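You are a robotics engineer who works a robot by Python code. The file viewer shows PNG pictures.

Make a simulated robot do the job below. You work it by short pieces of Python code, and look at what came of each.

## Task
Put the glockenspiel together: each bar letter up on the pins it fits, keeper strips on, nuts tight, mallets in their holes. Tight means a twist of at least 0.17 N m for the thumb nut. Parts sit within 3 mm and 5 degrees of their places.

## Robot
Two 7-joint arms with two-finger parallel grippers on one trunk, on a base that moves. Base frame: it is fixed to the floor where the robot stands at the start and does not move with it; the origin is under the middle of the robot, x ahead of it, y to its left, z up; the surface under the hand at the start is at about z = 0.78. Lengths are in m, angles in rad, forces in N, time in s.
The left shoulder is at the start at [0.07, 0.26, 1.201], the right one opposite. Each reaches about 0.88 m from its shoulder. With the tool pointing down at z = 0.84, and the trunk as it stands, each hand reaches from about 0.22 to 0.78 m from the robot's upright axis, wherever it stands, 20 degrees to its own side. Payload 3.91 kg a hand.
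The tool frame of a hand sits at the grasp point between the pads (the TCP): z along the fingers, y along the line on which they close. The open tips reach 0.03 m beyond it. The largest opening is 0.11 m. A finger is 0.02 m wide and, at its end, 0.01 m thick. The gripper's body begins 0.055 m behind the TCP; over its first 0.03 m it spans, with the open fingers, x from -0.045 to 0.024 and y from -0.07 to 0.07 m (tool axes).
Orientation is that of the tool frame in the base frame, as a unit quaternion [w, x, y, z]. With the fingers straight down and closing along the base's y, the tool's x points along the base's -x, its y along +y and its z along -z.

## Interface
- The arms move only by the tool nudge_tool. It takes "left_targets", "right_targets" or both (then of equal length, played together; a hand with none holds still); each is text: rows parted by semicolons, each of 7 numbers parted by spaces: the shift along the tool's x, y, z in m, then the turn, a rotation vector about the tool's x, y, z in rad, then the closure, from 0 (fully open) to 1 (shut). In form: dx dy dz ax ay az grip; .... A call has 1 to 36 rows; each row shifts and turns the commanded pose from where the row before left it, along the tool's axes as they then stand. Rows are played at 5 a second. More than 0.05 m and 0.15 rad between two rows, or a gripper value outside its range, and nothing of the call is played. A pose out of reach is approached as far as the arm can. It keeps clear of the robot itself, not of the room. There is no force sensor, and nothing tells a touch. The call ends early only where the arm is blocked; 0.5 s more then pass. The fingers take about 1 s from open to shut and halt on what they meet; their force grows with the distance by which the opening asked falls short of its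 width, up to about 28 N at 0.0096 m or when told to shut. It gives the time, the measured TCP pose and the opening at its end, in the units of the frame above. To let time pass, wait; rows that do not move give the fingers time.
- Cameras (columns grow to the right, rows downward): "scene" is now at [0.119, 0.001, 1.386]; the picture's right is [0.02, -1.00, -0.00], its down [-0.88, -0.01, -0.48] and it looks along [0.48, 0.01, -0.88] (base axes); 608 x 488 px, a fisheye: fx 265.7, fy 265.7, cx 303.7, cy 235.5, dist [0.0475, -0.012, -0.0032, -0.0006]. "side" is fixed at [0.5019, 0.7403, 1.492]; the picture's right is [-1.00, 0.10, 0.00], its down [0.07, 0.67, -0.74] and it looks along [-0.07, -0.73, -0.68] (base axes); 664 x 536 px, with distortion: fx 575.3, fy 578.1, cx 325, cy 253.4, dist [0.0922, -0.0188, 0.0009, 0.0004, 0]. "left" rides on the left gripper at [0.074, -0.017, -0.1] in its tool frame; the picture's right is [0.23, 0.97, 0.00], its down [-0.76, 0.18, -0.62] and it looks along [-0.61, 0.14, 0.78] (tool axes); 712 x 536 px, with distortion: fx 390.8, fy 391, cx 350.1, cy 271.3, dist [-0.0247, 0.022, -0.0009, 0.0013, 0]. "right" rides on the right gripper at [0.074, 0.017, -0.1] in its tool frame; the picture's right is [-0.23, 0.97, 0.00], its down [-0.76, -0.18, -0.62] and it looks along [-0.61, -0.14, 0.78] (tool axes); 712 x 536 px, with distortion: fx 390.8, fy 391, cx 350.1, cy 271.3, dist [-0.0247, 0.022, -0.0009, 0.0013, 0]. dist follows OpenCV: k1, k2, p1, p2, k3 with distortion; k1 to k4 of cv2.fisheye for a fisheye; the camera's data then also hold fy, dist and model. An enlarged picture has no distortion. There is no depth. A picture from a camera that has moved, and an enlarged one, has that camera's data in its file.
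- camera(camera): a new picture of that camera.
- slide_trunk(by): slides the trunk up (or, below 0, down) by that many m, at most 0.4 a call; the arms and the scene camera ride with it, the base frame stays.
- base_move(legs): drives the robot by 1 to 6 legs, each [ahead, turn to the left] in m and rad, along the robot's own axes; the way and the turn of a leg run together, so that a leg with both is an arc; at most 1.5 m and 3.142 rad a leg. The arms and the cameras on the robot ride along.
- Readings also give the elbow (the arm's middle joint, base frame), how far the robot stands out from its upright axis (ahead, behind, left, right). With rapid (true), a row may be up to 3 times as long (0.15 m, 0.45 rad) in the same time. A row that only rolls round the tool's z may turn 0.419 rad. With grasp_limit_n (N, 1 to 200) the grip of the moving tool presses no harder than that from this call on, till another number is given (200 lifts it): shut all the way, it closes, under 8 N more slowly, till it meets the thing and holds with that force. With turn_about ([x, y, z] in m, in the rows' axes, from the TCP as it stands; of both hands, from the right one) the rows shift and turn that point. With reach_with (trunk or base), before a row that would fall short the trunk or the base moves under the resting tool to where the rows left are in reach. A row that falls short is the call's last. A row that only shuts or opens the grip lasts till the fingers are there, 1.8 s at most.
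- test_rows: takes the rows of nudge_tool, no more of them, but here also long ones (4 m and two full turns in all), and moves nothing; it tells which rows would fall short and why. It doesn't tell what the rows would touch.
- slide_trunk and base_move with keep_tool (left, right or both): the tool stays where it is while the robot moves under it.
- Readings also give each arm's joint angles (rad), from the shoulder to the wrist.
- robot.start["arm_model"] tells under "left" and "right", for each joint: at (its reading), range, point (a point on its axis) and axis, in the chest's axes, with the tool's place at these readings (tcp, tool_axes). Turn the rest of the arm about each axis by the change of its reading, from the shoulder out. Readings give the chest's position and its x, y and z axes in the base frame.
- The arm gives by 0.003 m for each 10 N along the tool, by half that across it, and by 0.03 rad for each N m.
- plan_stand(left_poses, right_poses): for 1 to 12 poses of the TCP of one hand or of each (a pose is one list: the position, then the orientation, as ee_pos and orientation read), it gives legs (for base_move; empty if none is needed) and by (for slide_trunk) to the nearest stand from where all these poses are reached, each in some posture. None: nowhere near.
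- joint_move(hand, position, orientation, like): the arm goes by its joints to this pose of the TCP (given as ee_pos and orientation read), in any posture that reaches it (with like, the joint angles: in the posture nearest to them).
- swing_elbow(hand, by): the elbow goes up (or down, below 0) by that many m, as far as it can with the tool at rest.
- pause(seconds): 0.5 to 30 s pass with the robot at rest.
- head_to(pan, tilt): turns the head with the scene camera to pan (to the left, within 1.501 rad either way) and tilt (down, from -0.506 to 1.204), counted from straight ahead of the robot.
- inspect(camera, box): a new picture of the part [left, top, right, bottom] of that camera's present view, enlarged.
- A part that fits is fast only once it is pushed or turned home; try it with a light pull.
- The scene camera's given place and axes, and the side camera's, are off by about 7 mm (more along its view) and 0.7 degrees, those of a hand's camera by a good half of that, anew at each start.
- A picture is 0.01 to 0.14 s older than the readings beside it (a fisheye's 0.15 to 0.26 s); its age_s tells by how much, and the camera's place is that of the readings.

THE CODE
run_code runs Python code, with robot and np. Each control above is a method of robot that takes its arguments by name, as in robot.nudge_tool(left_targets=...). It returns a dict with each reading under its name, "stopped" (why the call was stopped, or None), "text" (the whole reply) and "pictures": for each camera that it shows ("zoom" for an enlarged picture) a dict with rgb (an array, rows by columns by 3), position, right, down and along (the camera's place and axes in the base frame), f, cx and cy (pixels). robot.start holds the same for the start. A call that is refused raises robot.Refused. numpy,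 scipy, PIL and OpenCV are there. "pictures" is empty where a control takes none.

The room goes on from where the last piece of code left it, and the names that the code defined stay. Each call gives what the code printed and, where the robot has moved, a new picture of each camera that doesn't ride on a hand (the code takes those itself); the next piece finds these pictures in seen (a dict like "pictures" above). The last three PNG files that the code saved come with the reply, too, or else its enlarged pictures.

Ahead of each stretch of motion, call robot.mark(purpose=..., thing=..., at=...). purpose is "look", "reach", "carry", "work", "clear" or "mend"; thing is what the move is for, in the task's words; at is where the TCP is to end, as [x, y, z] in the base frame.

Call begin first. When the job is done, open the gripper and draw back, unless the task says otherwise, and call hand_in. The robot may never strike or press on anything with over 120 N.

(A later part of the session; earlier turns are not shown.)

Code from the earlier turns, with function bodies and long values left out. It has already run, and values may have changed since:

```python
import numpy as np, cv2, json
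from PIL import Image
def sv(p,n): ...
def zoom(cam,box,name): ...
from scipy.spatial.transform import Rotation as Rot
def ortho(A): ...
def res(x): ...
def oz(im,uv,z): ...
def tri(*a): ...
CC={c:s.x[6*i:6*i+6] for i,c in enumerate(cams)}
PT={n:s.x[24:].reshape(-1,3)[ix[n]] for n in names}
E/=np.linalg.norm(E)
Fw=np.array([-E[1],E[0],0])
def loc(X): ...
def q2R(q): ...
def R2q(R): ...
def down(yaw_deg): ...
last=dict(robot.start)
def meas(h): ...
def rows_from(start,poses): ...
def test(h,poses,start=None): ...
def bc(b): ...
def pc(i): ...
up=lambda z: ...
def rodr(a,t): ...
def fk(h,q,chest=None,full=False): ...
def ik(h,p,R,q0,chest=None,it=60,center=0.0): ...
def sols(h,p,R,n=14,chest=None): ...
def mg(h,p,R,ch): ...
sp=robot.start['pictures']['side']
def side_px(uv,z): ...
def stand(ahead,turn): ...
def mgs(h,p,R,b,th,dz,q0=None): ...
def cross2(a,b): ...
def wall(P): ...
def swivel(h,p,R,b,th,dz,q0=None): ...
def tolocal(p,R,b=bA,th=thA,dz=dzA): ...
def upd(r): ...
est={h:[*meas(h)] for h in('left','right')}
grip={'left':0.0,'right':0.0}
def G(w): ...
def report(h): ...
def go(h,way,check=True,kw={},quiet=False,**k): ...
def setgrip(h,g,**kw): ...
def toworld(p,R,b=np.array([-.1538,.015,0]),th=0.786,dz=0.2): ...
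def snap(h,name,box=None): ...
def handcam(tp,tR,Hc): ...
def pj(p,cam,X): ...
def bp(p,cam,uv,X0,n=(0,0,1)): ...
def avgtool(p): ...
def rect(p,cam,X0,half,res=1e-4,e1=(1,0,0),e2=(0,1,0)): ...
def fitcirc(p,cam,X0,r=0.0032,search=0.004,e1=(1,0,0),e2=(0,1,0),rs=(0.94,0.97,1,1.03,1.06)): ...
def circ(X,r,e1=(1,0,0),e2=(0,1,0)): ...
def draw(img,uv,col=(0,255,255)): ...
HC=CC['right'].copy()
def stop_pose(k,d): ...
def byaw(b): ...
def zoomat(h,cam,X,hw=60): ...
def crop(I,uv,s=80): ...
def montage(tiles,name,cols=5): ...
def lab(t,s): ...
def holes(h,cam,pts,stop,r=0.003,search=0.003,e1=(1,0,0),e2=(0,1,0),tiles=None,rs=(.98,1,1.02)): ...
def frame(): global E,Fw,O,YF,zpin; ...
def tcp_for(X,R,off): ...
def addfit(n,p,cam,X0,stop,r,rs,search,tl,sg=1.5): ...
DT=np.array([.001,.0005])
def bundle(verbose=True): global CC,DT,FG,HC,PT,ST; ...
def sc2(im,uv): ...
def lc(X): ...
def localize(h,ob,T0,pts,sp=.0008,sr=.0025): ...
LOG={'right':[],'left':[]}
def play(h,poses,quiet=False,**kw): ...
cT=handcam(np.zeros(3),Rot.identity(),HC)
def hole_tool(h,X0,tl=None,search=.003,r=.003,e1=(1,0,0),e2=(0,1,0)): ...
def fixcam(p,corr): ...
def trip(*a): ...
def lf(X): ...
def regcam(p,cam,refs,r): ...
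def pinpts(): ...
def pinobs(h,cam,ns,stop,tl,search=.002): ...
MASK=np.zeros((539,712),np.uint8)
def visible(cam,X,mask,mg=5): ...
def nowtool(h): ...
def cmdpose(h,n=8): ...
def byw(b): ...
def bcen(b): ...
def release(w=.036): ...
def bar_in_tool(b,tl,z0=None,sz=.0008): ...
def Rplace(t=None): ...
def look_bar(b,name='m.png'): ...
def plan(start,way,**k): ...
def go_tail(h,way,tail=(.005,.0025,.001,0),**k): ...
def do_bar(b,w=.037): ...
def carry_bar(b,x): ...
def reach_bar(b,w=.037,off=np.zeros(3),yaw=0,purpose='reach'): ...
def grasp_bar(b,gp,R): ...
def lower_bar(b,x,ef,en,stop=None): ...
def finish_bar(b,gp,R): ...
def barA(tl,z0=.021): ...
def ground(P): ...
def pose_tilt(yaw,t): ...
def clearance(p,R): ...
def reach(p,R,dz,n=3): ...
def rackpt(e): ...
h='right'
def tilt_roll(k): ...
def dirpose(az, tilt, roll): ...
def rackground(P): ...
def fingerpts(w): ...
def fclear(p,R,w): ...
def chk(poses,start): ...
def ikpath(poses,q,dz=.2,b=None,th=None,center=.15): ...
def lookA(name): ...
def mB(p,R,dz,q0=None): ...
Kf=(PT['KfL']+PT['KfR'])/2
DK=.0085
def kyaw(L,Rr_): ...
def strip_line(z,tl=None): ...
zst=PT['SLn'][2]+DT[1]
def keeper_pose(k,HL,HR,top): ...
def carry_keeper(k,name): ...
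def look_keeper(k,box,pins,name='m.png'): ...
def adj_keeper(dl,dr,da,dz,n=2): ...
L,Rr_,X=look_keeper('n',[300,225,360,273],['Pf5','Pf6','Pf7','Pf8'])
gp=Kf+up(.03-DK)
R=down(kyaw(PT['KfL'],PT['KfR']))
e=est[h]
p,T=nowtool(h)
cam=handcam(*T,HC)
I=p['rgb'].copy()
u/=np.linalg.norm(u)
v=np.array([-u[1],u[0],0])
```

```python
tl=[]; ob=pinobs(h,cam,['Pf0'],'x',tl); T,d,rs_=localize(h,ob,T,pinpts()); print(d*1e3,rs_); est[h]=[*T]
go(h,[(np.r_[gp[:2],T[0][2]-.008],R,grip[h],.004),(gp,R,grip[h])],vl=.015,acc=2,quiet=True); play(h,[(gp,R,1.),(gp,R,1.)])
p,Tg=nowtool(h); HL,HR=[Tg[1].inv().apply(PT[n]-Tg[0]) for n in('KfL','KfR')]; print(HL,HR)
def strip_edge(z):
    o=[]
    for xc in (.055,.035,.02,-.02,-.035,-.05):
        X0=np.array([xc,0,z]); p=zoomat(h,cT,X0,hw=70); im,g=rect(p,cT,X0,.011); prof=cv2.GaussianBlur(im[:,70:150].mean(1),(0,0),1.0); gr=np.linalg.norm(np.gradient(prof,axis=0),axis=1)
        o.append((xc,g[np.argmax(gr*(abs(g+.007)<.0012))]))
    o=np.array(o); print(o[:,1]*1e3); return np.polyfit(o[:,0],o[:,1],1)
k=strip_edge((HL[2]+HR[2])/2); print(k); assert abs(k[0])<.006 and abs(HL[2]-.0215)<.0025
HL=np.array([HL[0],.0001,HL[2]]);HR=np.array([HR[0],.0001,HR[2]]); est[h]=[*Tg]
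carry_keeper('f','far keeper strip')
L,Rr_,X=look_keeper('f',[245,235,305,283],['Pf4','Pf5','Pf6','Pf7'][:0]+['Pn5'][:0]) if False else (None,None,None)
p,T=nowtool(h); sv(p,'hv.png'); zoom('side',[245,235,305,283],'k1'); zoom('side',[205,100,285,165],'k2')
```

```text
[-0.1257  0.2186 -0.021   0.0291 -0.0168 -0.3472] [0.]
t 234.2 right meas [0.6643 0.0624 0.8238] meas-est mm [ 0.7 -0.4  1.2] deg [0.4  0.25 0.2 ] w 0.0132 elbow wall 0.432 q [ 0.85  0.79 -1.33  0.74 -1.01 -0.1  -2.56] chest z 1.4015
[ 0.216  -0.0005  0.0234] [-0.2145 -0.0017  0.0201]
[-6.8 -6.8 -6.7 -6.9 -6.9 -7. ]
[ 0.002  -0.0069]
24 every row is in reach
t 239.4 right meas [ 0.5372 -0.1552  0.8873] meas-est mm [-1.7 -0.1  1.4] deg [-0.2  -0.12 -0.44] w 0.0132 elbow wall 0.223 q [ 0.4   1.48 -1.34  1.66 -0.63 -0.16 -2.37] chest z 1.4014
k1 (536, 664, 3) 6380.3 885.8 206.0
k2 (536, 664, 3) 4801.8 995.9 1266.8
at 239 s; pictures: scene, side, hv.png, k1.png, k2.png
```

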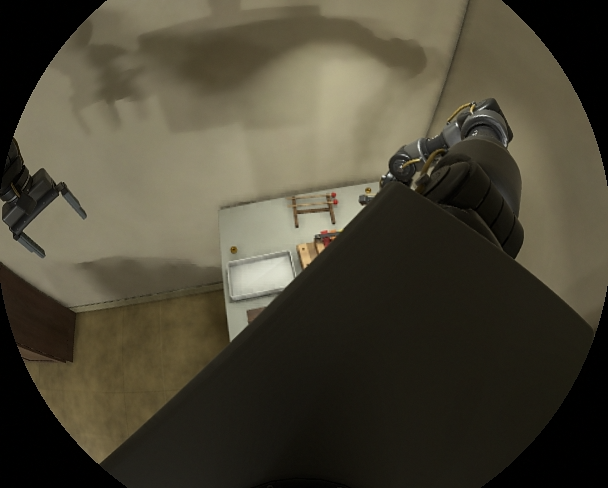

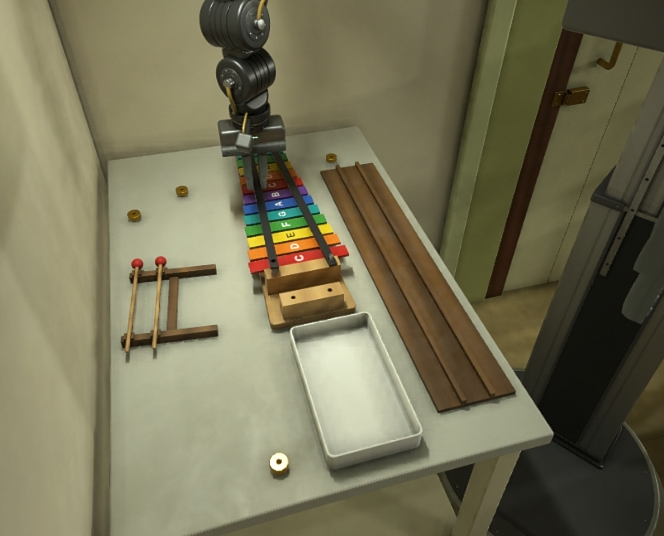

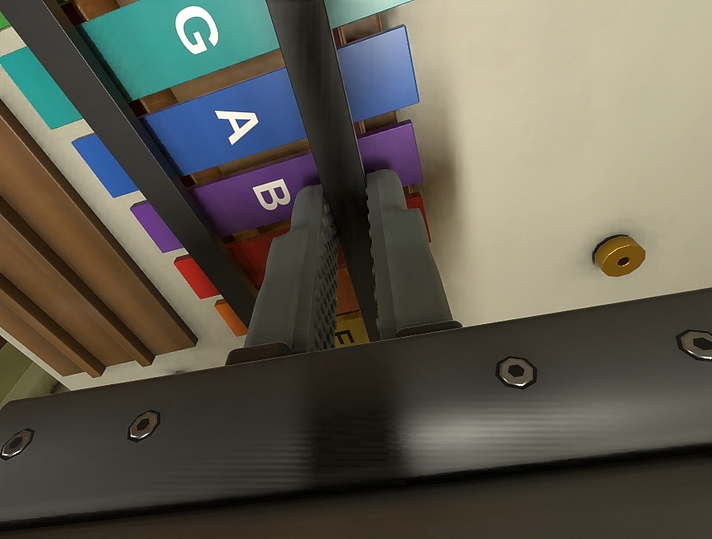

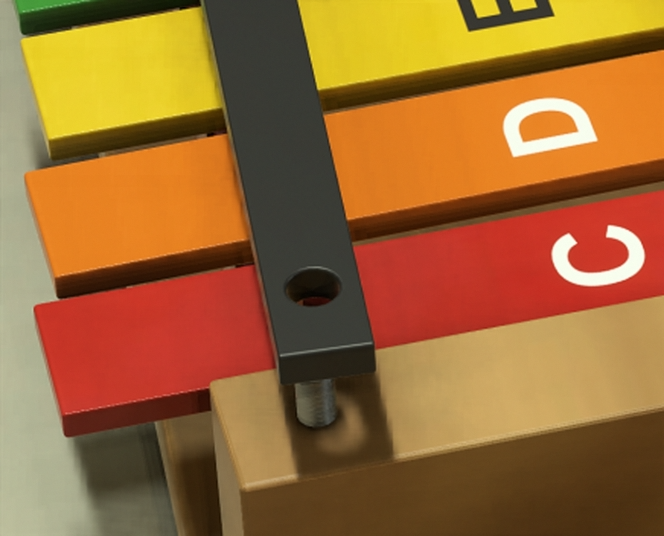

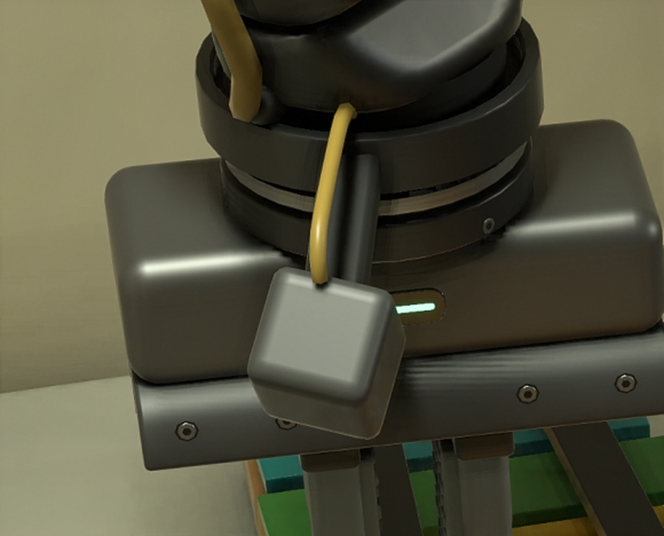

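```python
def side_box(X,hw=32):
    K=np.array([[575.3,0,325],[0,578.1,253.4],[0,0,1]]); c=fixcam(sp,CC['side']); v=(X-c[0])@c[1].T
    u,w=cv2.projectPoints(v[None,None],np.zeros(3),np.zeros(3),K,sp['dist'])[0].ravel(); return [int(u-hw),int(w-hw*.8),int(u+hw),int(w+hw*.8)]
def side_zoom(X,hw=32):
    pz=robot.inspect(camera='side',box=side_box(X,hw))['pictures']['zoom']; return pz,fixcam(pz,CC['side'])
def look_far():
    p,T=nowtool(h); est[h]=[*T]; L=T[0]+T[1].apply(HL); Rr_=T[0]+T[1].apply(HR); top=up(DT[1]); a,b=PT['SLf']+top,PT['SRf']+top
    print('by readings: L',lf(L-a),'R',lf(Rr_-b)); u=(b-a)/np.linalg.norm(b-a); v=np.array([-u[1],u[0],0]); tl=[]; o=[]
    pz,c=side_zoom(L); X,r,sc=fitcirc(pz,c,L,r=.0042,search=.003,rs=(1,)); print('side hole',lf(X-a))
    I=pz['rgb'].copy(); draw(I,pj(pz,c,circ(X,r))); draw(I,pj(pz,c,circ(a-up(.016),.003)),(255,0,255)); Image.fromarray(I).save('k1.png')
    for s in (.025,.055,.087,.118,.149,.178):
        z=L[2]+(Rr_[2]-L[2])*s/.43; X0=np.r_[(a+u*s)[:2],z]; pz,c=side_zoom(X0); im,g=rect(pz,c,X0,.012,e1=u,e2=v)
        prof=cv2.GaussianBlur(im[:,90:150].mean(1),(0,0),1.0); gr=np.linalg.norm(np.gradient(prof,axis=0),axis=1)
        ys=[g[np.argmax(gr*(abs(g-sg*.007)<.0035))] for sg in(-1,1)]; o.append((s,*ys)); I=np.clip(im*1.3,0,255).astype(np.uint8)
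        for y in ys: cv2.line(I,(90,int((y+.012)/1e-4)),(150,int((y+.012)/1e-4)),(0,255,255),1)
        tl.append(I[:,50:190].copy())
    o=np.array(o); print(np.round(o*1e3,1).tolist()); k=np.polyfit(o[:,0],(o[:,1]+o[:,2])/2,1); print('side line: L %.1f centre %.1f R %.1f'%(k[1]*1e3,np.polyval(k,.215)*1e3,np.polyval(k,.43)*1e3)); montage(tl,'m.png',6); return L,Rr_,X
L,Rr_,X=look_far()
```

```text
by readings: L [ 0.5 -0.6 10.8] R [ 0.5 -3.9 12.6]
side hole [-0.9 -0.4 10.8]
[[25.0, -7.6, 6.3], [55.0, -7.8, 6.1], [87.0, -8.0, 5.9], [118.0, -8.2, 5.7], [149.0, -8.4, 5.4], [178.0, -8.7, 5.3]]
side line: L -0.5 centre -1.9 R -3.4
at 239 s; pictures: k1.png, m.png
```

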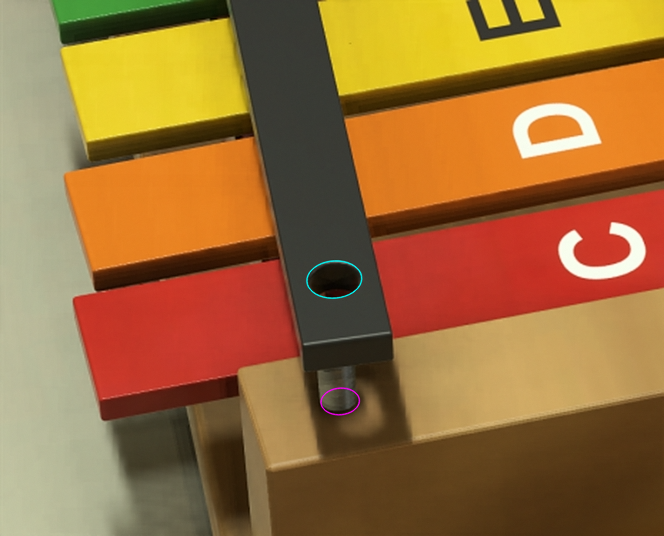

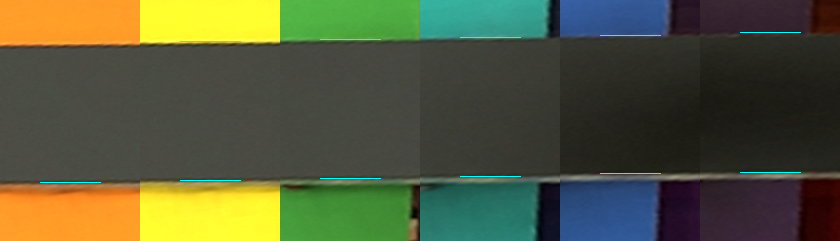

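```python
adj_keeper(.0006,.0028,.0002,-.003); L,Rr_,X=look_far()
```

```text
t 240.0 right meas [ 0.5389 -0.1536  0.8837] meas-est mm [0.5 2.3 0.1] deg [-0.06  0.05  0.35] w 0.0132 elbow wall 0.223 q [ 0.4   1.47 -1.34  1.65 -0.63 -0.16 -2.39] chest z 1.4014
by readings: L [-1.1 -0.4  7.3] R [-0.8  0.7  9.5]
side hole [-0.9 -0.9  7.3]
[[25.0, -7.7, 6.2], [55.0, -7.8, 6.1], [87.0, -7.6, 6.8], [118.0, -7.6, 6.3], [149.0, -7.4, 6.4], [178.0, -7.6, 7.0]]
side line: L -0.9 centre -0.3 R 0.4
at 240 s; pictures: scene, side, k1.png, m.png
```

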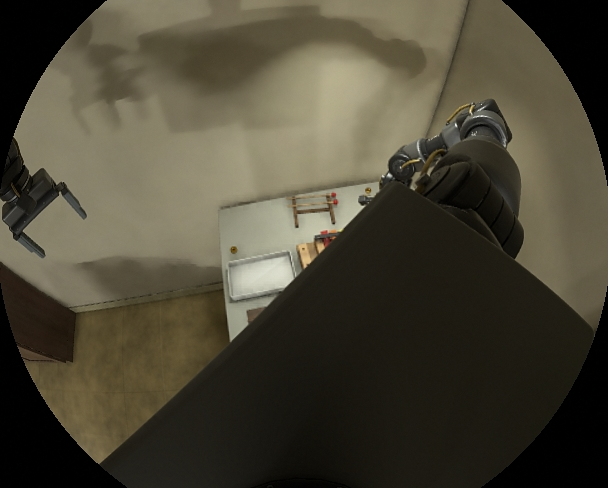

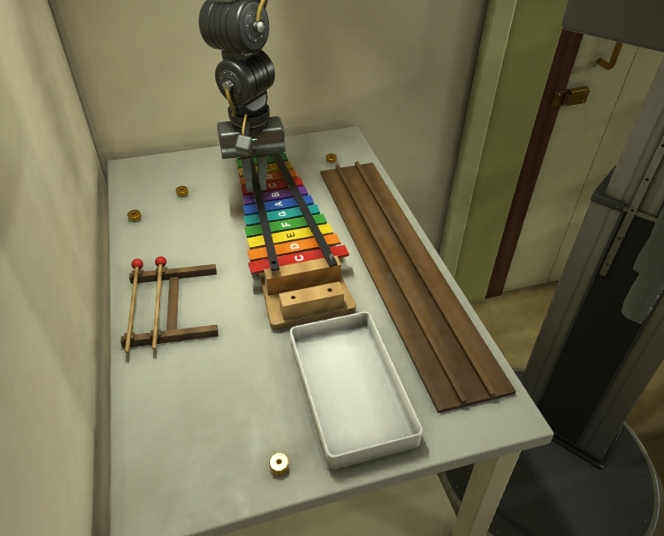

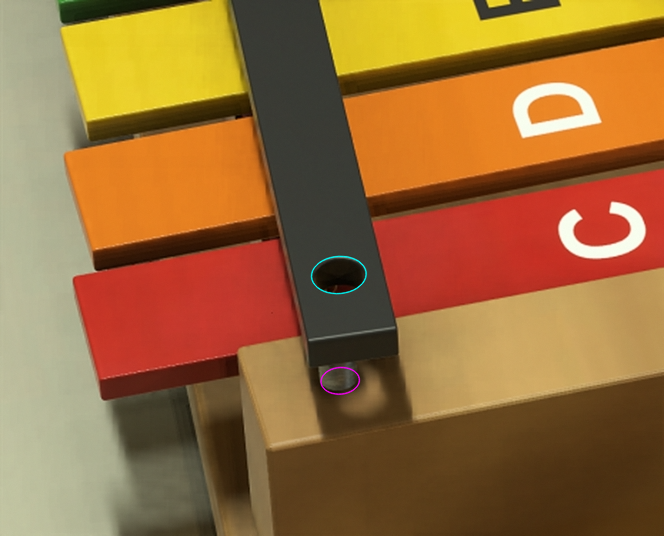

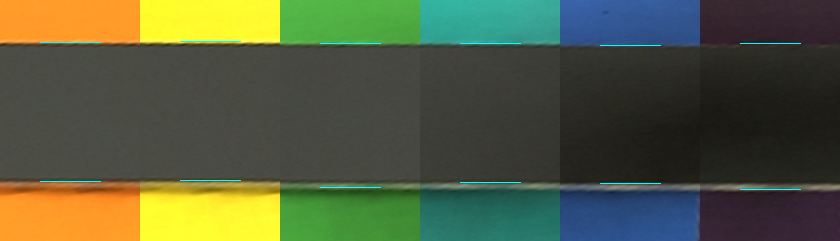

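```python
adj_keeper(.0009,0,.0006,-.008,n=4); L,Rr_,X=look_far()
```

```text
t 241.3 right meas [ 0.54   -0.1538  0.8755] meas-est mm [0.6 0.8 0.2] deg [ 0.02 -0.12  0.02] w 0.0132 elbow wall 0.225 q [ 0.39  1.45 -1.35  1.62 -0.62 -0.15 -2.4 ] chest z 1.4014
by readings: L [ 0.1  0.5 -1.1] R [0.3 1.  1.3]
side hole [ 1.4  1.  -1.1]
[[25.0, -5.8, 8.1], [55.0, -5.7, 8.1], [87.0, -5.8, 8.1], [118.0, -5.8, 8.1], [149.0, -5.8, 8.1], [178.0, -5.6, 8.1]]
side line: L 1.1 centre 1.2 R 1.3
at 241 s; pictures: scene, side, k1.png, m.png
```

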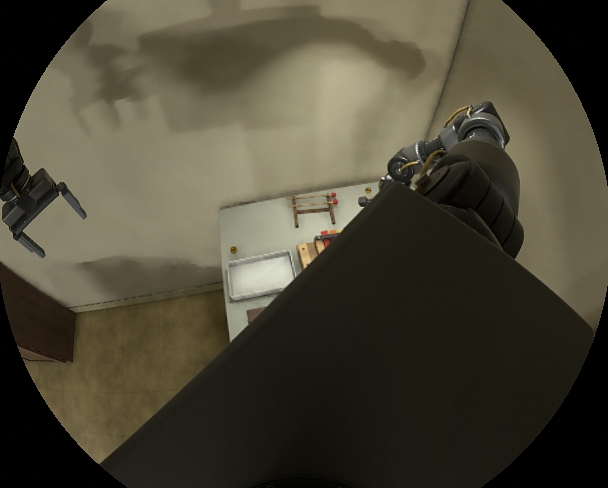

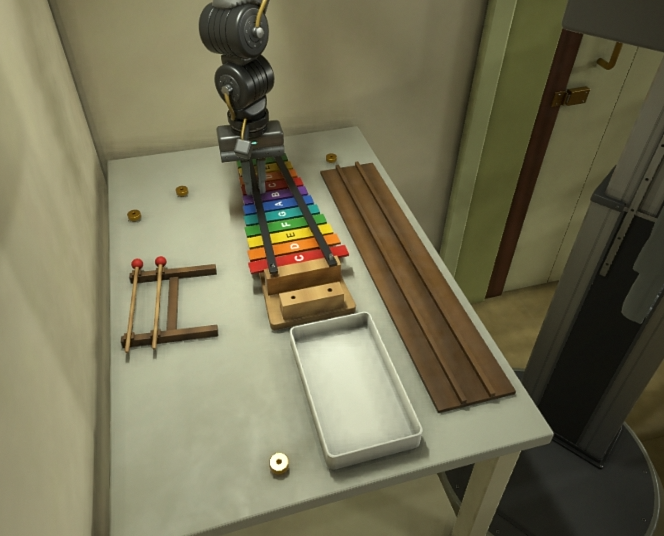

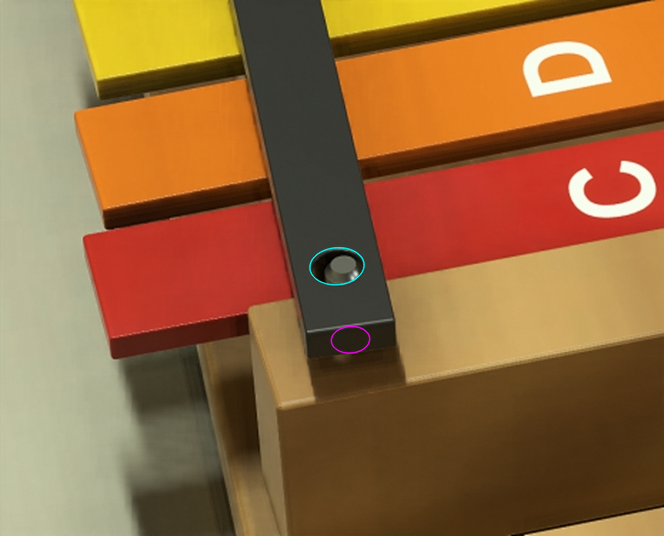

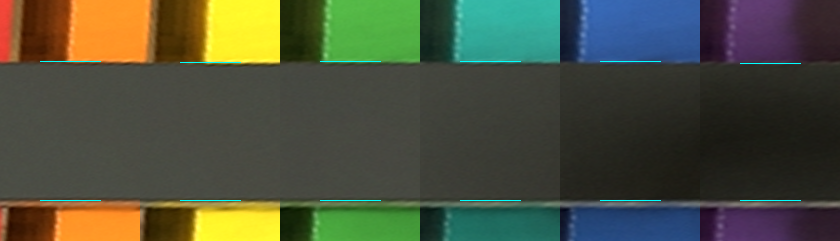

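```python
adj_keeper(-.0005,-.0006,-.0003,-.0094,n=4)
p,T=nowtool(h); print('keeper centre top - stud top',(T[0]+T[1].apply((HL+HR)/2))[2]-zst)
robot.mark(purpose='clear',thing='far keeper strip',at=list(est[h][0]+up(.04))); setgrip(h,G(.036),quiet=True)
e=est[h]; q=np.array([.66,-.235,.895])
robot.mark(purpose='reach',thing='thumb nut',at=list(PT['N2']+up(.021)))
go(h,[(e[0]+up(.035),e[1],G(.036),.02),(q,down(275),G(.036))],acc=3)
r=upd(robot.slide_trunk(by=-0.13,keep_tool='right')); LOG[h]=[]; report(h)
zoom('side',[225,110,365,280],'k2'); p,T=nowtool(h); sv(p,'hv.png'); cam=handcam(*T,HC); sv(zoomat(h,cam,PT['N2']),'a.png')
```

```text
t 242.5 right meas [ 0.5387 -0.1532  0.8652] meas-est mm [-0.3  1.7 -0.4] deg [0.18 0.12 0.08] w 0.0132 elbow wall 0.226 q [ 0.38  1.43 -1.35  1.6  -0.6  -0.15 -2.4 ] chest z 1.4015
keeper centre top - stud top -0.009675092100611349
t 245.1 right meas [ 0.6589 -0.2355  0.8932] meas-est mm [-1.1 -0.5 -1.8] deg [ 0.41 -0.06 -0.22] w 0.0364 elbow wall 0.248 q [ 0.52  1.36 -1.29  1.   -0.8   0.22 -2.74] chest z 1.4015
t 247.6 right meas [ 0.6597 -0.2341  0.8946] meas-est mm [-0.3  0.9 -0.4] deg [ 0.25 -0.07 -0.38] w 0.0364 elbow wall 0.208 q [ 0.72  1.61 -1.25  1.3  -1.06  0.17 -2.7 ] chest z 1.2721
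k2 (536, 664, 3) 1832.0 427.1 452.0
at 248 s; pictures: scene, side, k2.png, hv.png, a.png
```

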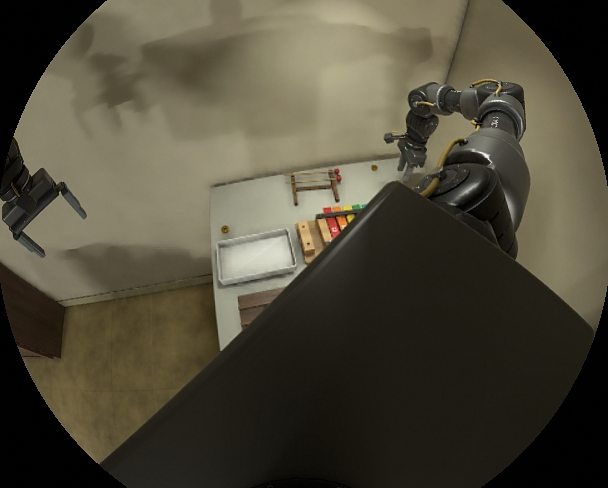

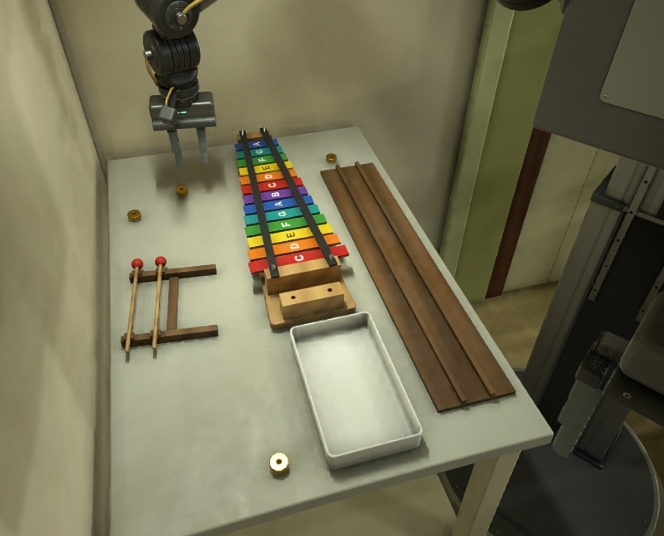

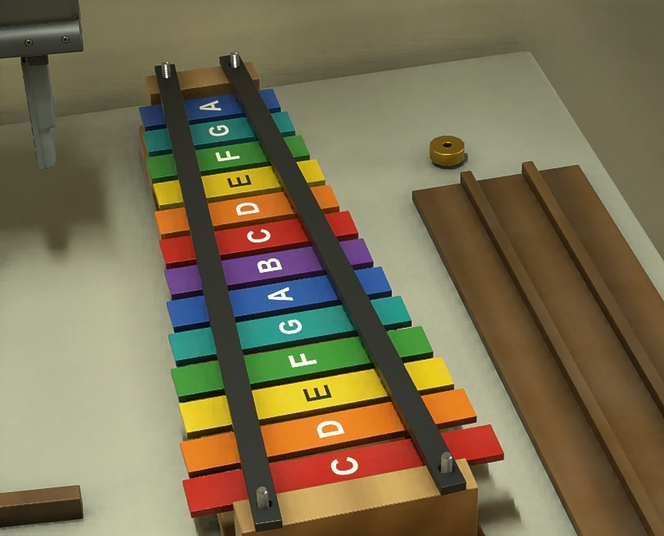

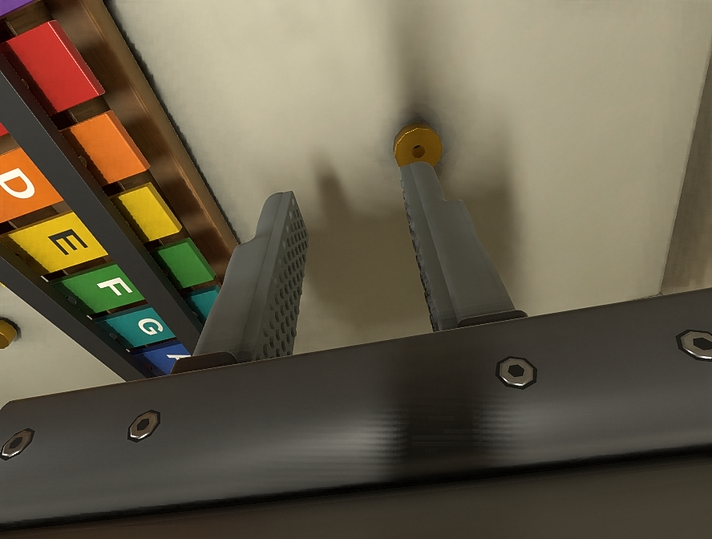

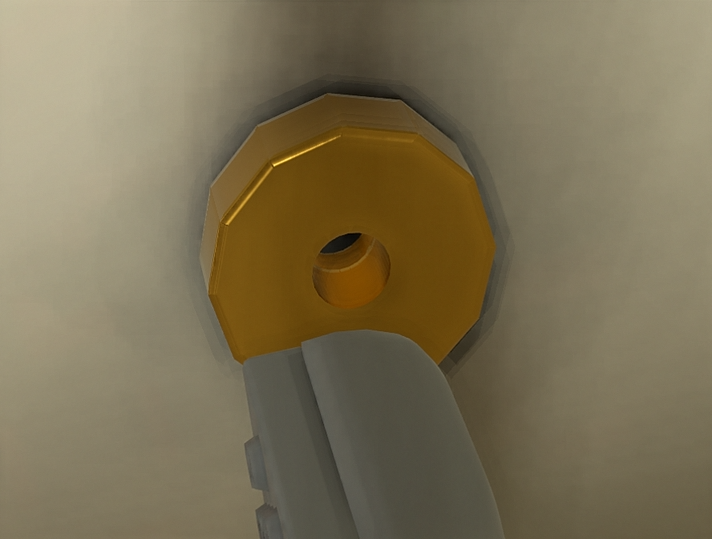

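```python
pz=zoomat(h,cam,PT['N2']); zn=PT['N2'][2]
X,r,sc=fitcirc(pz,cam,PT['N2'],r=.0033,search=.003,rs=(.9,.95,1,1.05,1.1)); print('hole',X,r,sc)
V=np.array([bp(pz,cam,q,[0,0,zn]) for q in [(342,126),(272,164),(220,222),(210,293),(421,133),(474,177),(496,248),(482,318)]])-X
print(np.round(np.hypot(V[:,0],V[:,1])*1e3,1),np.round(np.degrees(np.arctan2(V[:,1],V[:,0]))%30,1))
for t in(.009,.010,.011,.012): print(t,pj(pz,cam,X+V[0]-up(t)),pj(pz,cam,X+V[1]-up(t)))
def fitnut(p,cam,X0,Rv=.0122,search=.002,e1=(1,0,0),e2=(0,1,0),wfun=None):
    """12-gon on the top face: centre, vertex angle (deg mod 30), score"""
    im,g=rect(p,cam,X0,search+Rv+.002,e1=e1,e2=e2); im=cv2.GaussianBlur(im,(0,0),1.0)
    gx=cv2.Sobel(im,cv2.CV_32F,1,0,ksize=3)/8; gy=cv2.Sobel(im,cv2.CV_32F,0,1,ksize=3)/8; c=len(g)//2; S=int(search/1e-4)
    yy,xx=np.mgrid[c-S:c+S+1,c-S:c+S+1].astype(np.float32); best=None; ap=Rv*np.cos(np.pi/12)/1e-4; hl=Rv*np.sin(np.pi/12)/1e-4
    for a in np.arange(0,30,1.5):
        sc=0
        for k in range(12):
            t=np.radians(a+15+30*k); n=np.array([np.cos(t),np.sin(t)])
            if wfun is not None and not wfun(n): continue
            d=np.sqrt(np.linalg.norm(gx*n[0]+gy*n[1],axis=2)+.5).astype(np.float32)
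            for s in(-.85,-.45,0,.45,.85): o=n*ap+np.array([-n[1],n[0]])*hl*s; sc=sc+cv2.remap(d,xx+np.float32(o[0]),yy+np.float32(o[1]),cv2.INTER_LINEAR)/60
        j,i=np.unravel_index(np.argmax(sc),sc.shape)
        if best is None or sc[j,i]>best[0]: best=(sc[j,i],i-S,j-S,a)
    return np.asarray(X0)+best[1]*1e-4*np.array(e1)+best[2]*1e-4*np.array(e2),best[3],best[0]
for Rv in(.0118,.012,.0122,.0124): print(Rv,fitnut(pz,cam,X,Rv))
```

```text
hole [ 0.6923 -0.2487  0.7924] 0.0033 3.0716953
[12.5 11.9 12.3 12.1 12.7 12.6 12.5 12.8] [ 0.5  0.6  0.8  0.4 29.8  1.6  0.7  2.1]
0.009 [327.2763  91.6582] [259.8687 128.6508]
0.01 [325.7044  87.9918] [258.573  124.8755]
0.011 [324.1447  84.3541] [257.2874 121.1293]
0.012 [322.5972  80.7446] [256.0117 117.412 ]
0.0118 (array([ 0.693 , -0.2483,  0.7924]), np.float64(1.5), np.float32(2.436886))
0.012 (array([ 0.6928, -0.2488,  0.7924]), np.float64(1.5), np.float32(2.6096542))
0.0122 (array([ 0.6924, -0.2489,  0.7924]), np.float64(1.5), np.float32(2.667152))
0.0124 (array([ 0.6924, -0.2486,  0.7924]), np.float64(1.5), np.float32(2.8582835))
at 248 s; pictures: 929_zoom.png
```

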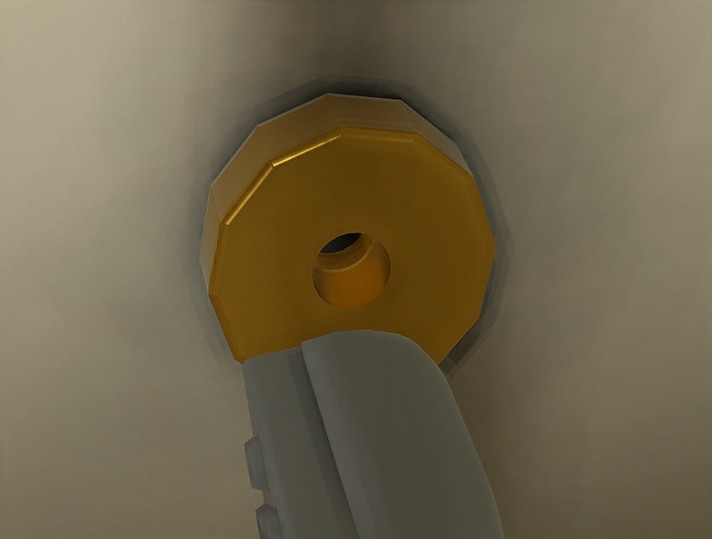

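```python
DN=.0083; RV=.0124
def flat_yaw(a,near): return near+((a+15-near+15)%30-15)
def nut_in_tool(z=None,tl=None,search=.002):
    z=.03-DN if z is None else z; X0=np.array([0,0,z]); p=zoomat(h,cT,X0); X,r,sc=fitcirc(p,cT,X0,r=.0033,search=search,rs=(.97,1,1.03))
    X2,a,s2=fitnut(p,cT,X,RV,search=.001,wfun=lambda n:abs(n[1])<.9)
    if tl is not None:
        I=p['rgb'].copy(); draw(I,pj(p,cT,circ(X,r))); t=np.radians(a+30*np.arange(13)); draw(I,pj(p,cT,X2+RV*np.c_[np.cos(t),np.sin(t),0*t])); tl.append(I)
    return X,X2,a,sc
def grasp_nut(c,yaw):
    R=down(yaw); gp=c+up(.03-DN); e=est[h]
    robot.mark(purpose='reach',thing='thumb nut',at=list(gp))
    go(h,[(gp+up(.04),R,grip[h],.02),(gp+up(.016),R,grip[h])],acc=3)
    p,T=nowtool(h); cam=handcam(*T,HC); tl=[]; pts={'n':c}; ob=holes(h,cam,pts,'x',r=.0033,tiles=tl); T,d,rs_=localize(h,ob,T,pts); est[h]=[*T]; print(np.round(d*1e3,1),np.round(T[1].inv().apply(c-T[0])*1e3,1))
    go(h,[(np.r_[gp[:2],T[0][2]-.006],R,grip[h],.003),(gp,R,grip[h])],vl=.012,acc=2,quiet=True); play(h,[(gp,R,1.),(gp,R,1.)],grasp_limit_n=16)
    p,T=nowtool(h); z=T[0][2]-zn; tl=[]; r=nut_in_tool(z,tl); print('nut in tool',r); Image.fromarray(tl[0]).save('a.png'); est[h]=[*T]; return r[0]
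est[h]=[*T]; cN=np.array([.6924,-.2486,zn]); nT_=grasp_nut(cN,flat_yaw(1.0,260))
def carry_nut(stud,yaw,via=[],gap=.004):
    R=down(yaw); hov=tcp_for(PT[stud]+up(DT[1]+gap+.010),R,nT_); e=est[h]
    robot.mark(purpose='carry',thing='thumb nut',at=list(hov-up(gap+.009)))
    slow=[(e[0]+up(z),e[1],1.) for z in(.001,.003,.006,.010,.015,.021)]
    rest=plan((slow[-1][0],e[1],1.),[(e[0]+up(.04),e[1],1.,.015)]+via+[(hov+up(.011),R,1.,.005),(hov+up(.006),R,1.)],vl=.032,acc=4)
    ps=slow+rest[1:]+[(hov+up(t),R,1.) for t in(.004,.002,.0007,0)]; t=chk(ps,e); print(len(ps),t); assert 'every' in t
    play(h,ps); assert last['right_grip_width']>.02
hv_=PT['SRf']+up(.047)+Fw*.055-E*.03
carry_nut('SRf',290,via=[(hv_,down(285),1.,.03)])
p,T=nowtool(h); sv(p,'hv.png'); pz,c=side_zoom(PT['SRf']+up(.005)); sv(pz,'k1.png')
```

```text
t 249.3 right meas [ 0.6923 -0.2472  0.8304] meas-est mm [-0.1  1.4  0.3] deg [-0.   -0.    0.19] w 0.0364 elbow wall 0.247 q [ 0.69  1.4  -1.26  0.89 -1.04  0.23 -2.58] chest z 1.2722
[ 0.5  0.1 -0.2  0.  -0.2  0. ] [-1.1  0.6 37.8]
t 252.0 right meas [ 0.6943 -0.2493  0.814 ] meas-est mm [ 1.9 -0.7 -0.1] deg [-0.07  0.09  0.35] w 0.0225 elbow wall 0.258 q [ 0.68  1.35 -1.27  0.82 -1.01  0.25 -2.61] chest z 1.2722
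nut in tool (array([ 0.0001, -0.0001,  0.022 ]), array([0.   , 0.   , 0.022]), np.float64(24.0), np.float32(3.1572657))
20 every row is in reach
t 256.3 right meas [ 0.5639 -0.3681  0.8895] meas-est mm [-0.4 -0.2  0.3] deg [-0.03  0.16 -0.3 ] w 0.0224 elbow wall 0.181 q [ 0.5   1.85 -1.65  1.45 -0.46  0.35 -2.89] chest z 1.2722
at 256 s; pictures: scene, side, a.png, hv.png, k1.png
```

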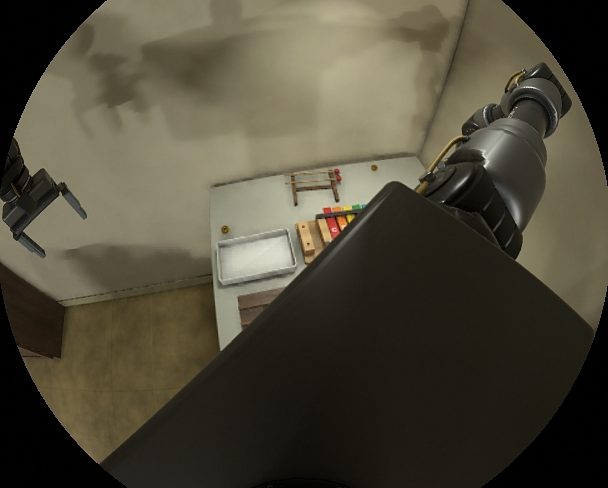

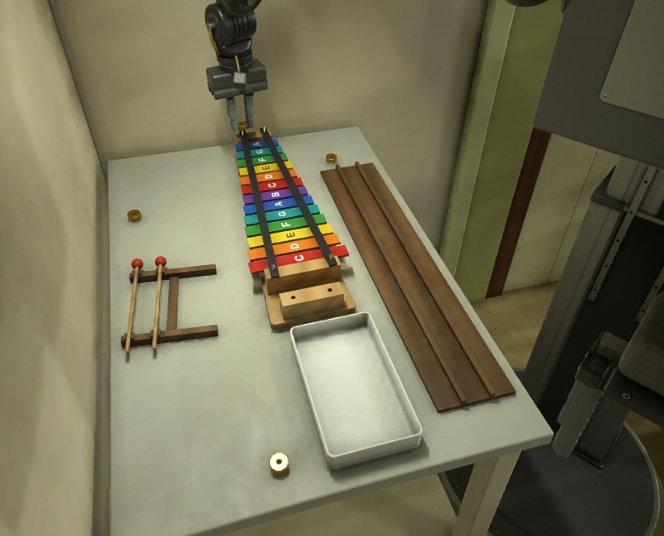

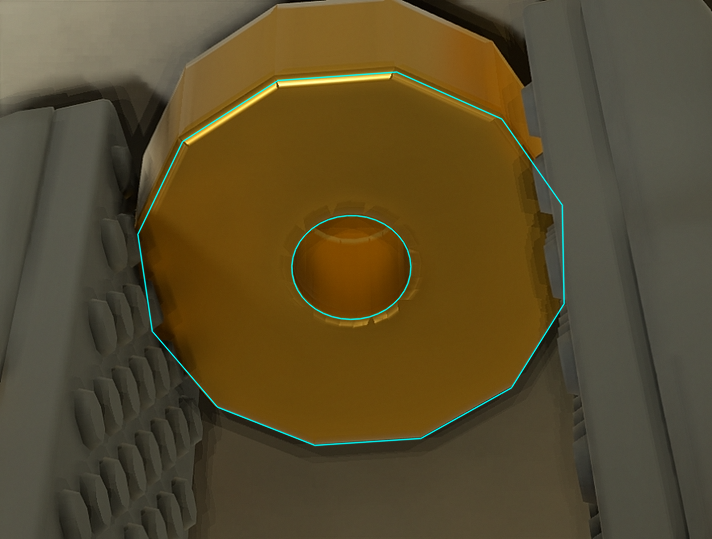

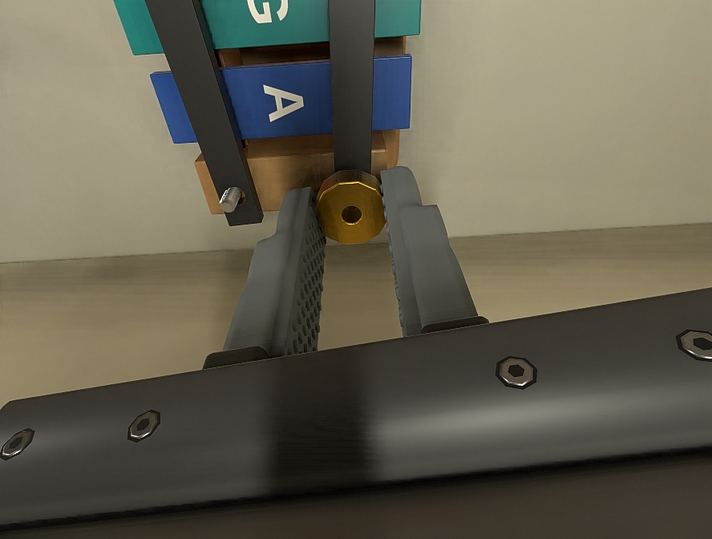

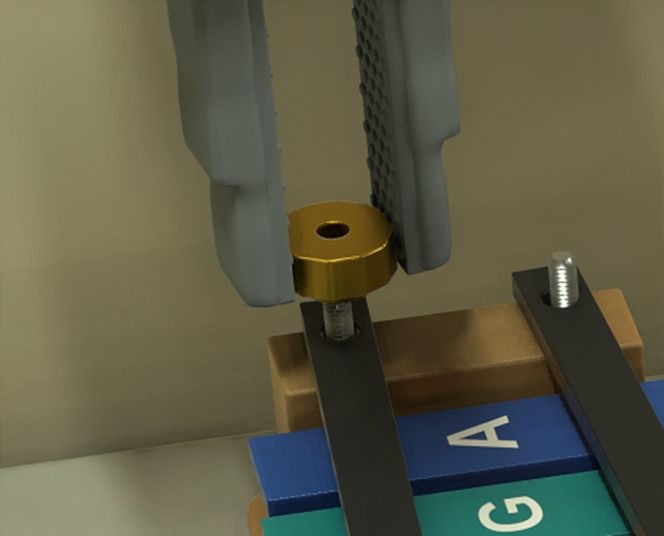

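```python
def studfit(p,cam,X0,search=.0015):
    X,r,sc=fitcirc(p,cam,X0,r=.002,search=search,rs=(1,)); return X,sc
def look_nut(stud,other,show=True,odz=0,orad=.002):
    """nut top centre minus stud top, referenced to the other stud (or the nut on it) in both cameras"""
    p,T=nowtool(h); cam=handcam(*T,HC); ref=PT[other]+up(DT[1]+odz); S=PT[stud]+up(DT[1]); tl=[]
    nt=nut_in_tool(nT_[2],search=.003)[0]; Nw=T[0]+T[1].apply(nt); out=[]
    ph=zoomat(h,cam,ref) if visible(cam,ref,MASK) else None
    if ph is not None:
        X,r,sc=fitcirc(ph,cam,ref,r=orad,search=.002,rs=(1,)); I=np.clip(ph['rgb']*1.3,0,255).astype(np.uint8); draw(I,pj(ph,cam,circ(X,orad))); tl.append(crop(I,pj(ph,cam,X),110)); sh=X-ref; print('hand ref shift',lf(sh),sc)
    else: sh=np.zeros(3)
    cam2=(cam[0]-sh,cam[1]); ps_,c=side_zoom(S+up(.004),hw=44 if stud[1]=='L' else 30)
    Xs,r,sc=fitcirc(ps_,c,Nw,r=.0033,search=.004,rs=(1,)); I=ps_['rgb'].copy(); draw(I,pj(ps_,c,circ(Xs,.0033))); draw(I,pj(ps_,c,circ(S-up(.010),.003)),(255,0,255)); draw(I,pj(ps_,c,circ(ref,orad)),(255,0,255)); Image.fromarray(I).save('k1.png')
    print('nut in tool',np.round(nt*1e3,1),'| readings',lf(Nw-S),'| hand',lf(Nw-sh-S),'| side',lf(Xs-S)); montage(tl,'m.png'); est[h]=[T[0]-sh,T[1]]
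    return Nw-sh-S,Xs-S
dh,ds=look_nut('SRf','SRn')
```

```text
hand ref shift [-1.8  0.5  0. ] 3.6070821
nut in tool [ 0.1 -0.1 22. ] | readings [-0.3 -0.9 13.9] | hand [ 1.5 -1.5 13.9] | side [-1.  -0.5 13.9]
at 256 s; pictures: k1.png, m.png
```

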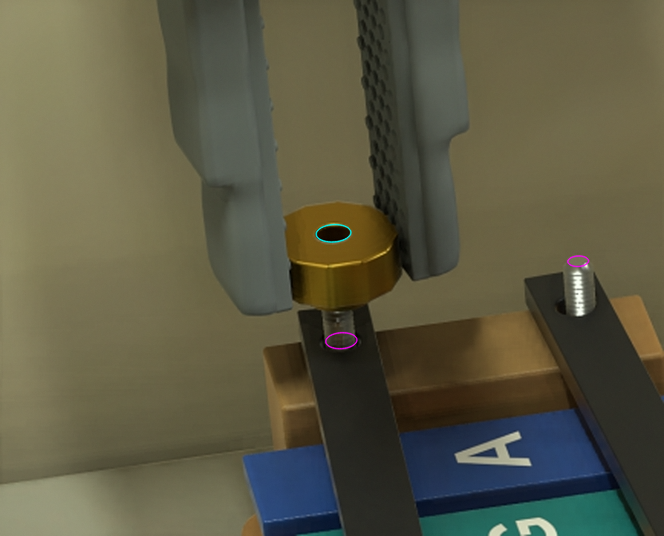

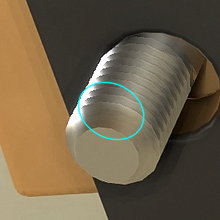

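```python
def stud_view(n,cam,name='a.png'):
    ref=PT[n]+up(DT[1]); ph=zoomat(h,cam,ref); I=np.clip(ph['rgb']*1.4,0,255).astype(np.uint8); uv=pj(ph,cam,ref); J=I.copy()
    draw(J,pj(ph,cam,circ(ref,.002))); draw(J,pj(ph,cam,circ(ref-up(.0015),.003)),(255,0,255))
    Image.fromarray(np.hstack([cv2.resize(crop(K,uv,100),None,fx=2,fy=2,interpolation=cv2.INTER_CUBIC) for K in(I,J)])).save(name)
    return lambda u,v:(np.array([int(uv[0])-100+(u-.5)/2,int(uv[1])-100+(v-.5)/2]),ph)
p,T=nowtool(h); cam=handcam(*T,HC); back=stud_view('SRn',cam)
```

```text
at 256 s; pictures: a.png
```

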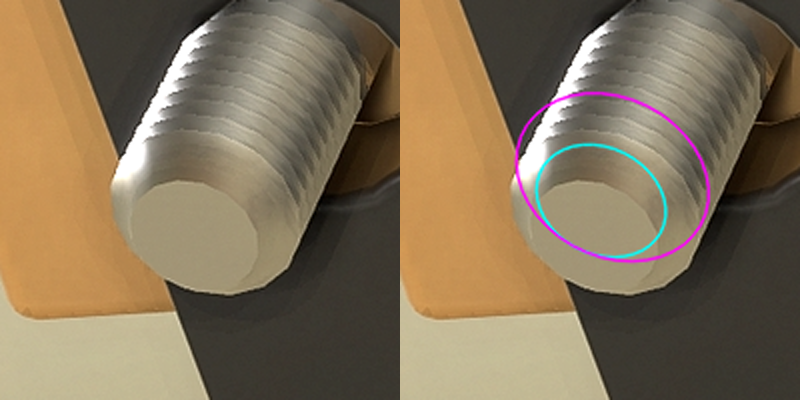

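```python
uv,ph=back(194,237); ref=PT['SRn']+up(DT[1]); sh=bp(ph,cam,uv,ref)-ref; print('shift',lf(sh))
S=PT['SRf']+up(DT[1]); Nw=T[0]+T[1].apply(nT_); d=Nw-sh-S; print(lf(d))
est[h]=[T[0]-sh,T[1]]; e=est[h]; d=d-E*(-.0002)
q=e[0]-d*[1,1,0]*[1,1,0]; q=q-Fw*0.0
print(lf(q-e[0]))
play(h,[(q-up(.001),e[1],1.),(q-up(.0025),e[1],1.)])
p,T=nowtool(h); cam=handcam(*T,HC); back=stud_view('SRn',cam); print('readings',lf(T[0]+T[1].apply(nT_)-S)); pz,c=side_zoom(S+up(.004),30); sv(pz,'k1.png')
```

```text
shift [ 1.3 -0.6  0. ]
[-1.6 -0.4 13.9]
[1.4 0.4 0. ]
t 257.0 right meas [ 0.5655 -0.3685  0.8868] meas-est mm [ 1.1 -0.8  0.2] deg [-0.02  0.17  0.1 ] w 0.0224 elbow wall 0.184 q [ 0.5   1.85 -1.66  1.44 -0.45  0.36 -2.89] chest z 1.2722
readings [ 1.3  0.3 10.8]
at 257 s; pictures: scene, side, a.png, k1.png
```

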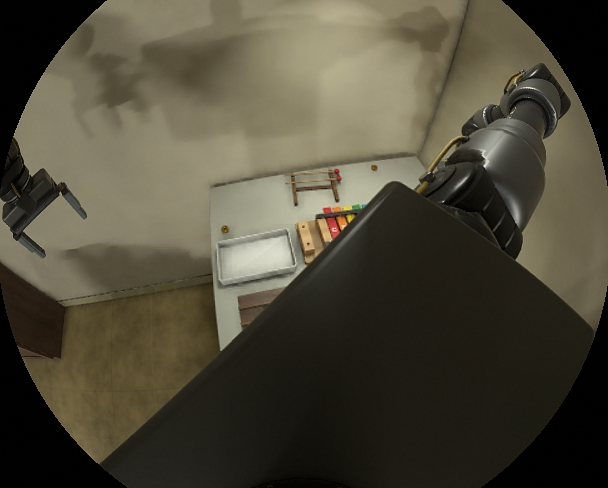

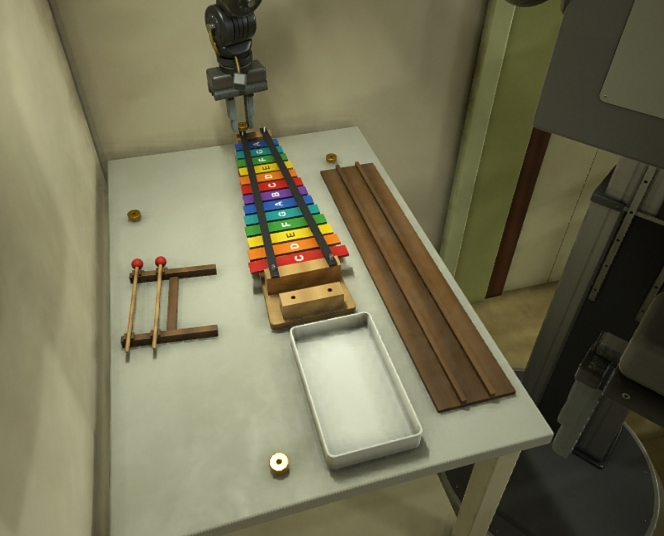

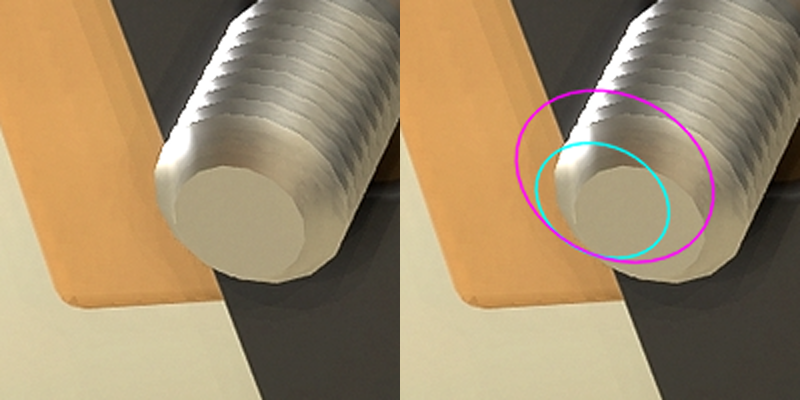

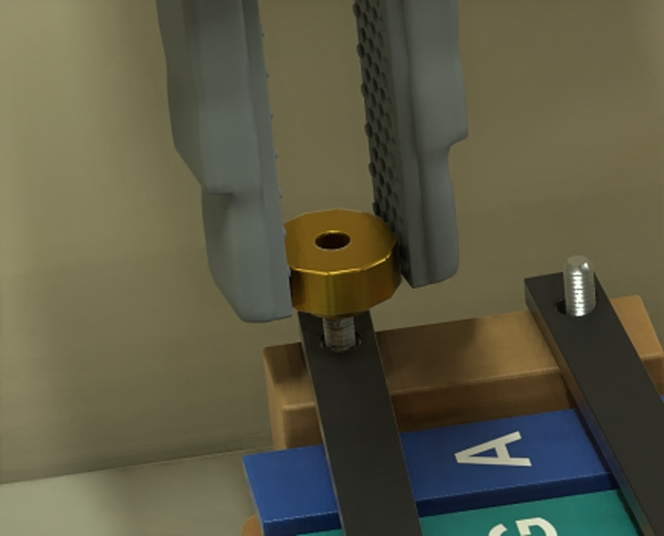

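```python
uv,ph=back(239,224); sh=bp(ph,cam,uv,ref)-ref; Nw=T[0]+T[1].apply(nT_); print('hand',lf(Nw-sh-S))
Xs=fitcirc(pz,c,Nw,r=.0033,search=.003,rs=(1,))[0]; sb=bp(pz,c,(339.5,341),S-up(.010)); s2=bp(pz,c,(578.3,259.5),ref)-ref; print('side: nut-stud base',lf(Xs-sb),'SRn shift',lf(s2),'nut-map',lf(Xs-S))
```

```text
hand [ 0.4 -0.6 10.8]
side: nut-stud base [ 2.  -0.9 20.8] SRn shift [ 0.4 -0.2  0. ] nut-map [ 1.7 -0.6 10.8]
at 257 s; pictures: none, as the robot has not moved
```

```python
est[h]=[T[0]-sh,T[1]]; e=est[h]; q=e[0]+Fw*.0006
robot.mark(purpose='work',thing='thumb nut',at=list(q-up(.008)))
def nut_state(stud,name='k1.png'):
    p,T=nowtool(h); S=PT[stud]+up(DT[1]); Nw=T[0]+T[1].apply(nT_); pz,c=side_zoom(S+up(.002),30); Xs=fitcirc(pz,c,Nw,r=.0033,search=.005,rs=(1,))[0]
    d=Xs-c[0]; t=((S-c[0])[:2]@d[:2])/(d[:2]@d[:2]); zside=(c[0]+d*t)[2]
    tl=[]; nt=nut_in_tool(nT_[2],tl,search=.003); Image.fromarray(np.hstack([pz['rgb'][100:420,170:500],tl[0][110:430,190:520]])).save(name)
    print('cmd top %.1f | readings'%((est[h][0]+est[h][1].apply(nT_)-S)[2]*1e3),lf(Nw-S),'| side top %.1f'%((zside-S[2])*1e3),'| in tool',np.round(nt[0]*1e3,1),'angle',nt[2],'w',last['right_grip_width'],'J7',last['right_joint angles'][6])
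play(h,[(q-up(z),e[1],1.) for z in(.0005,.002,.0035)],quiet=True); nut_state('SRf')
```

```text
cmd top 7.3 | readings [0.9 0.2 7.4] | side top 7.9 | in tool [ 0.1 -0.1 22. ] angle 13.5 w 0.0224 J7 -2.885
at 258 s; pictures: scene, side, k1.png
```

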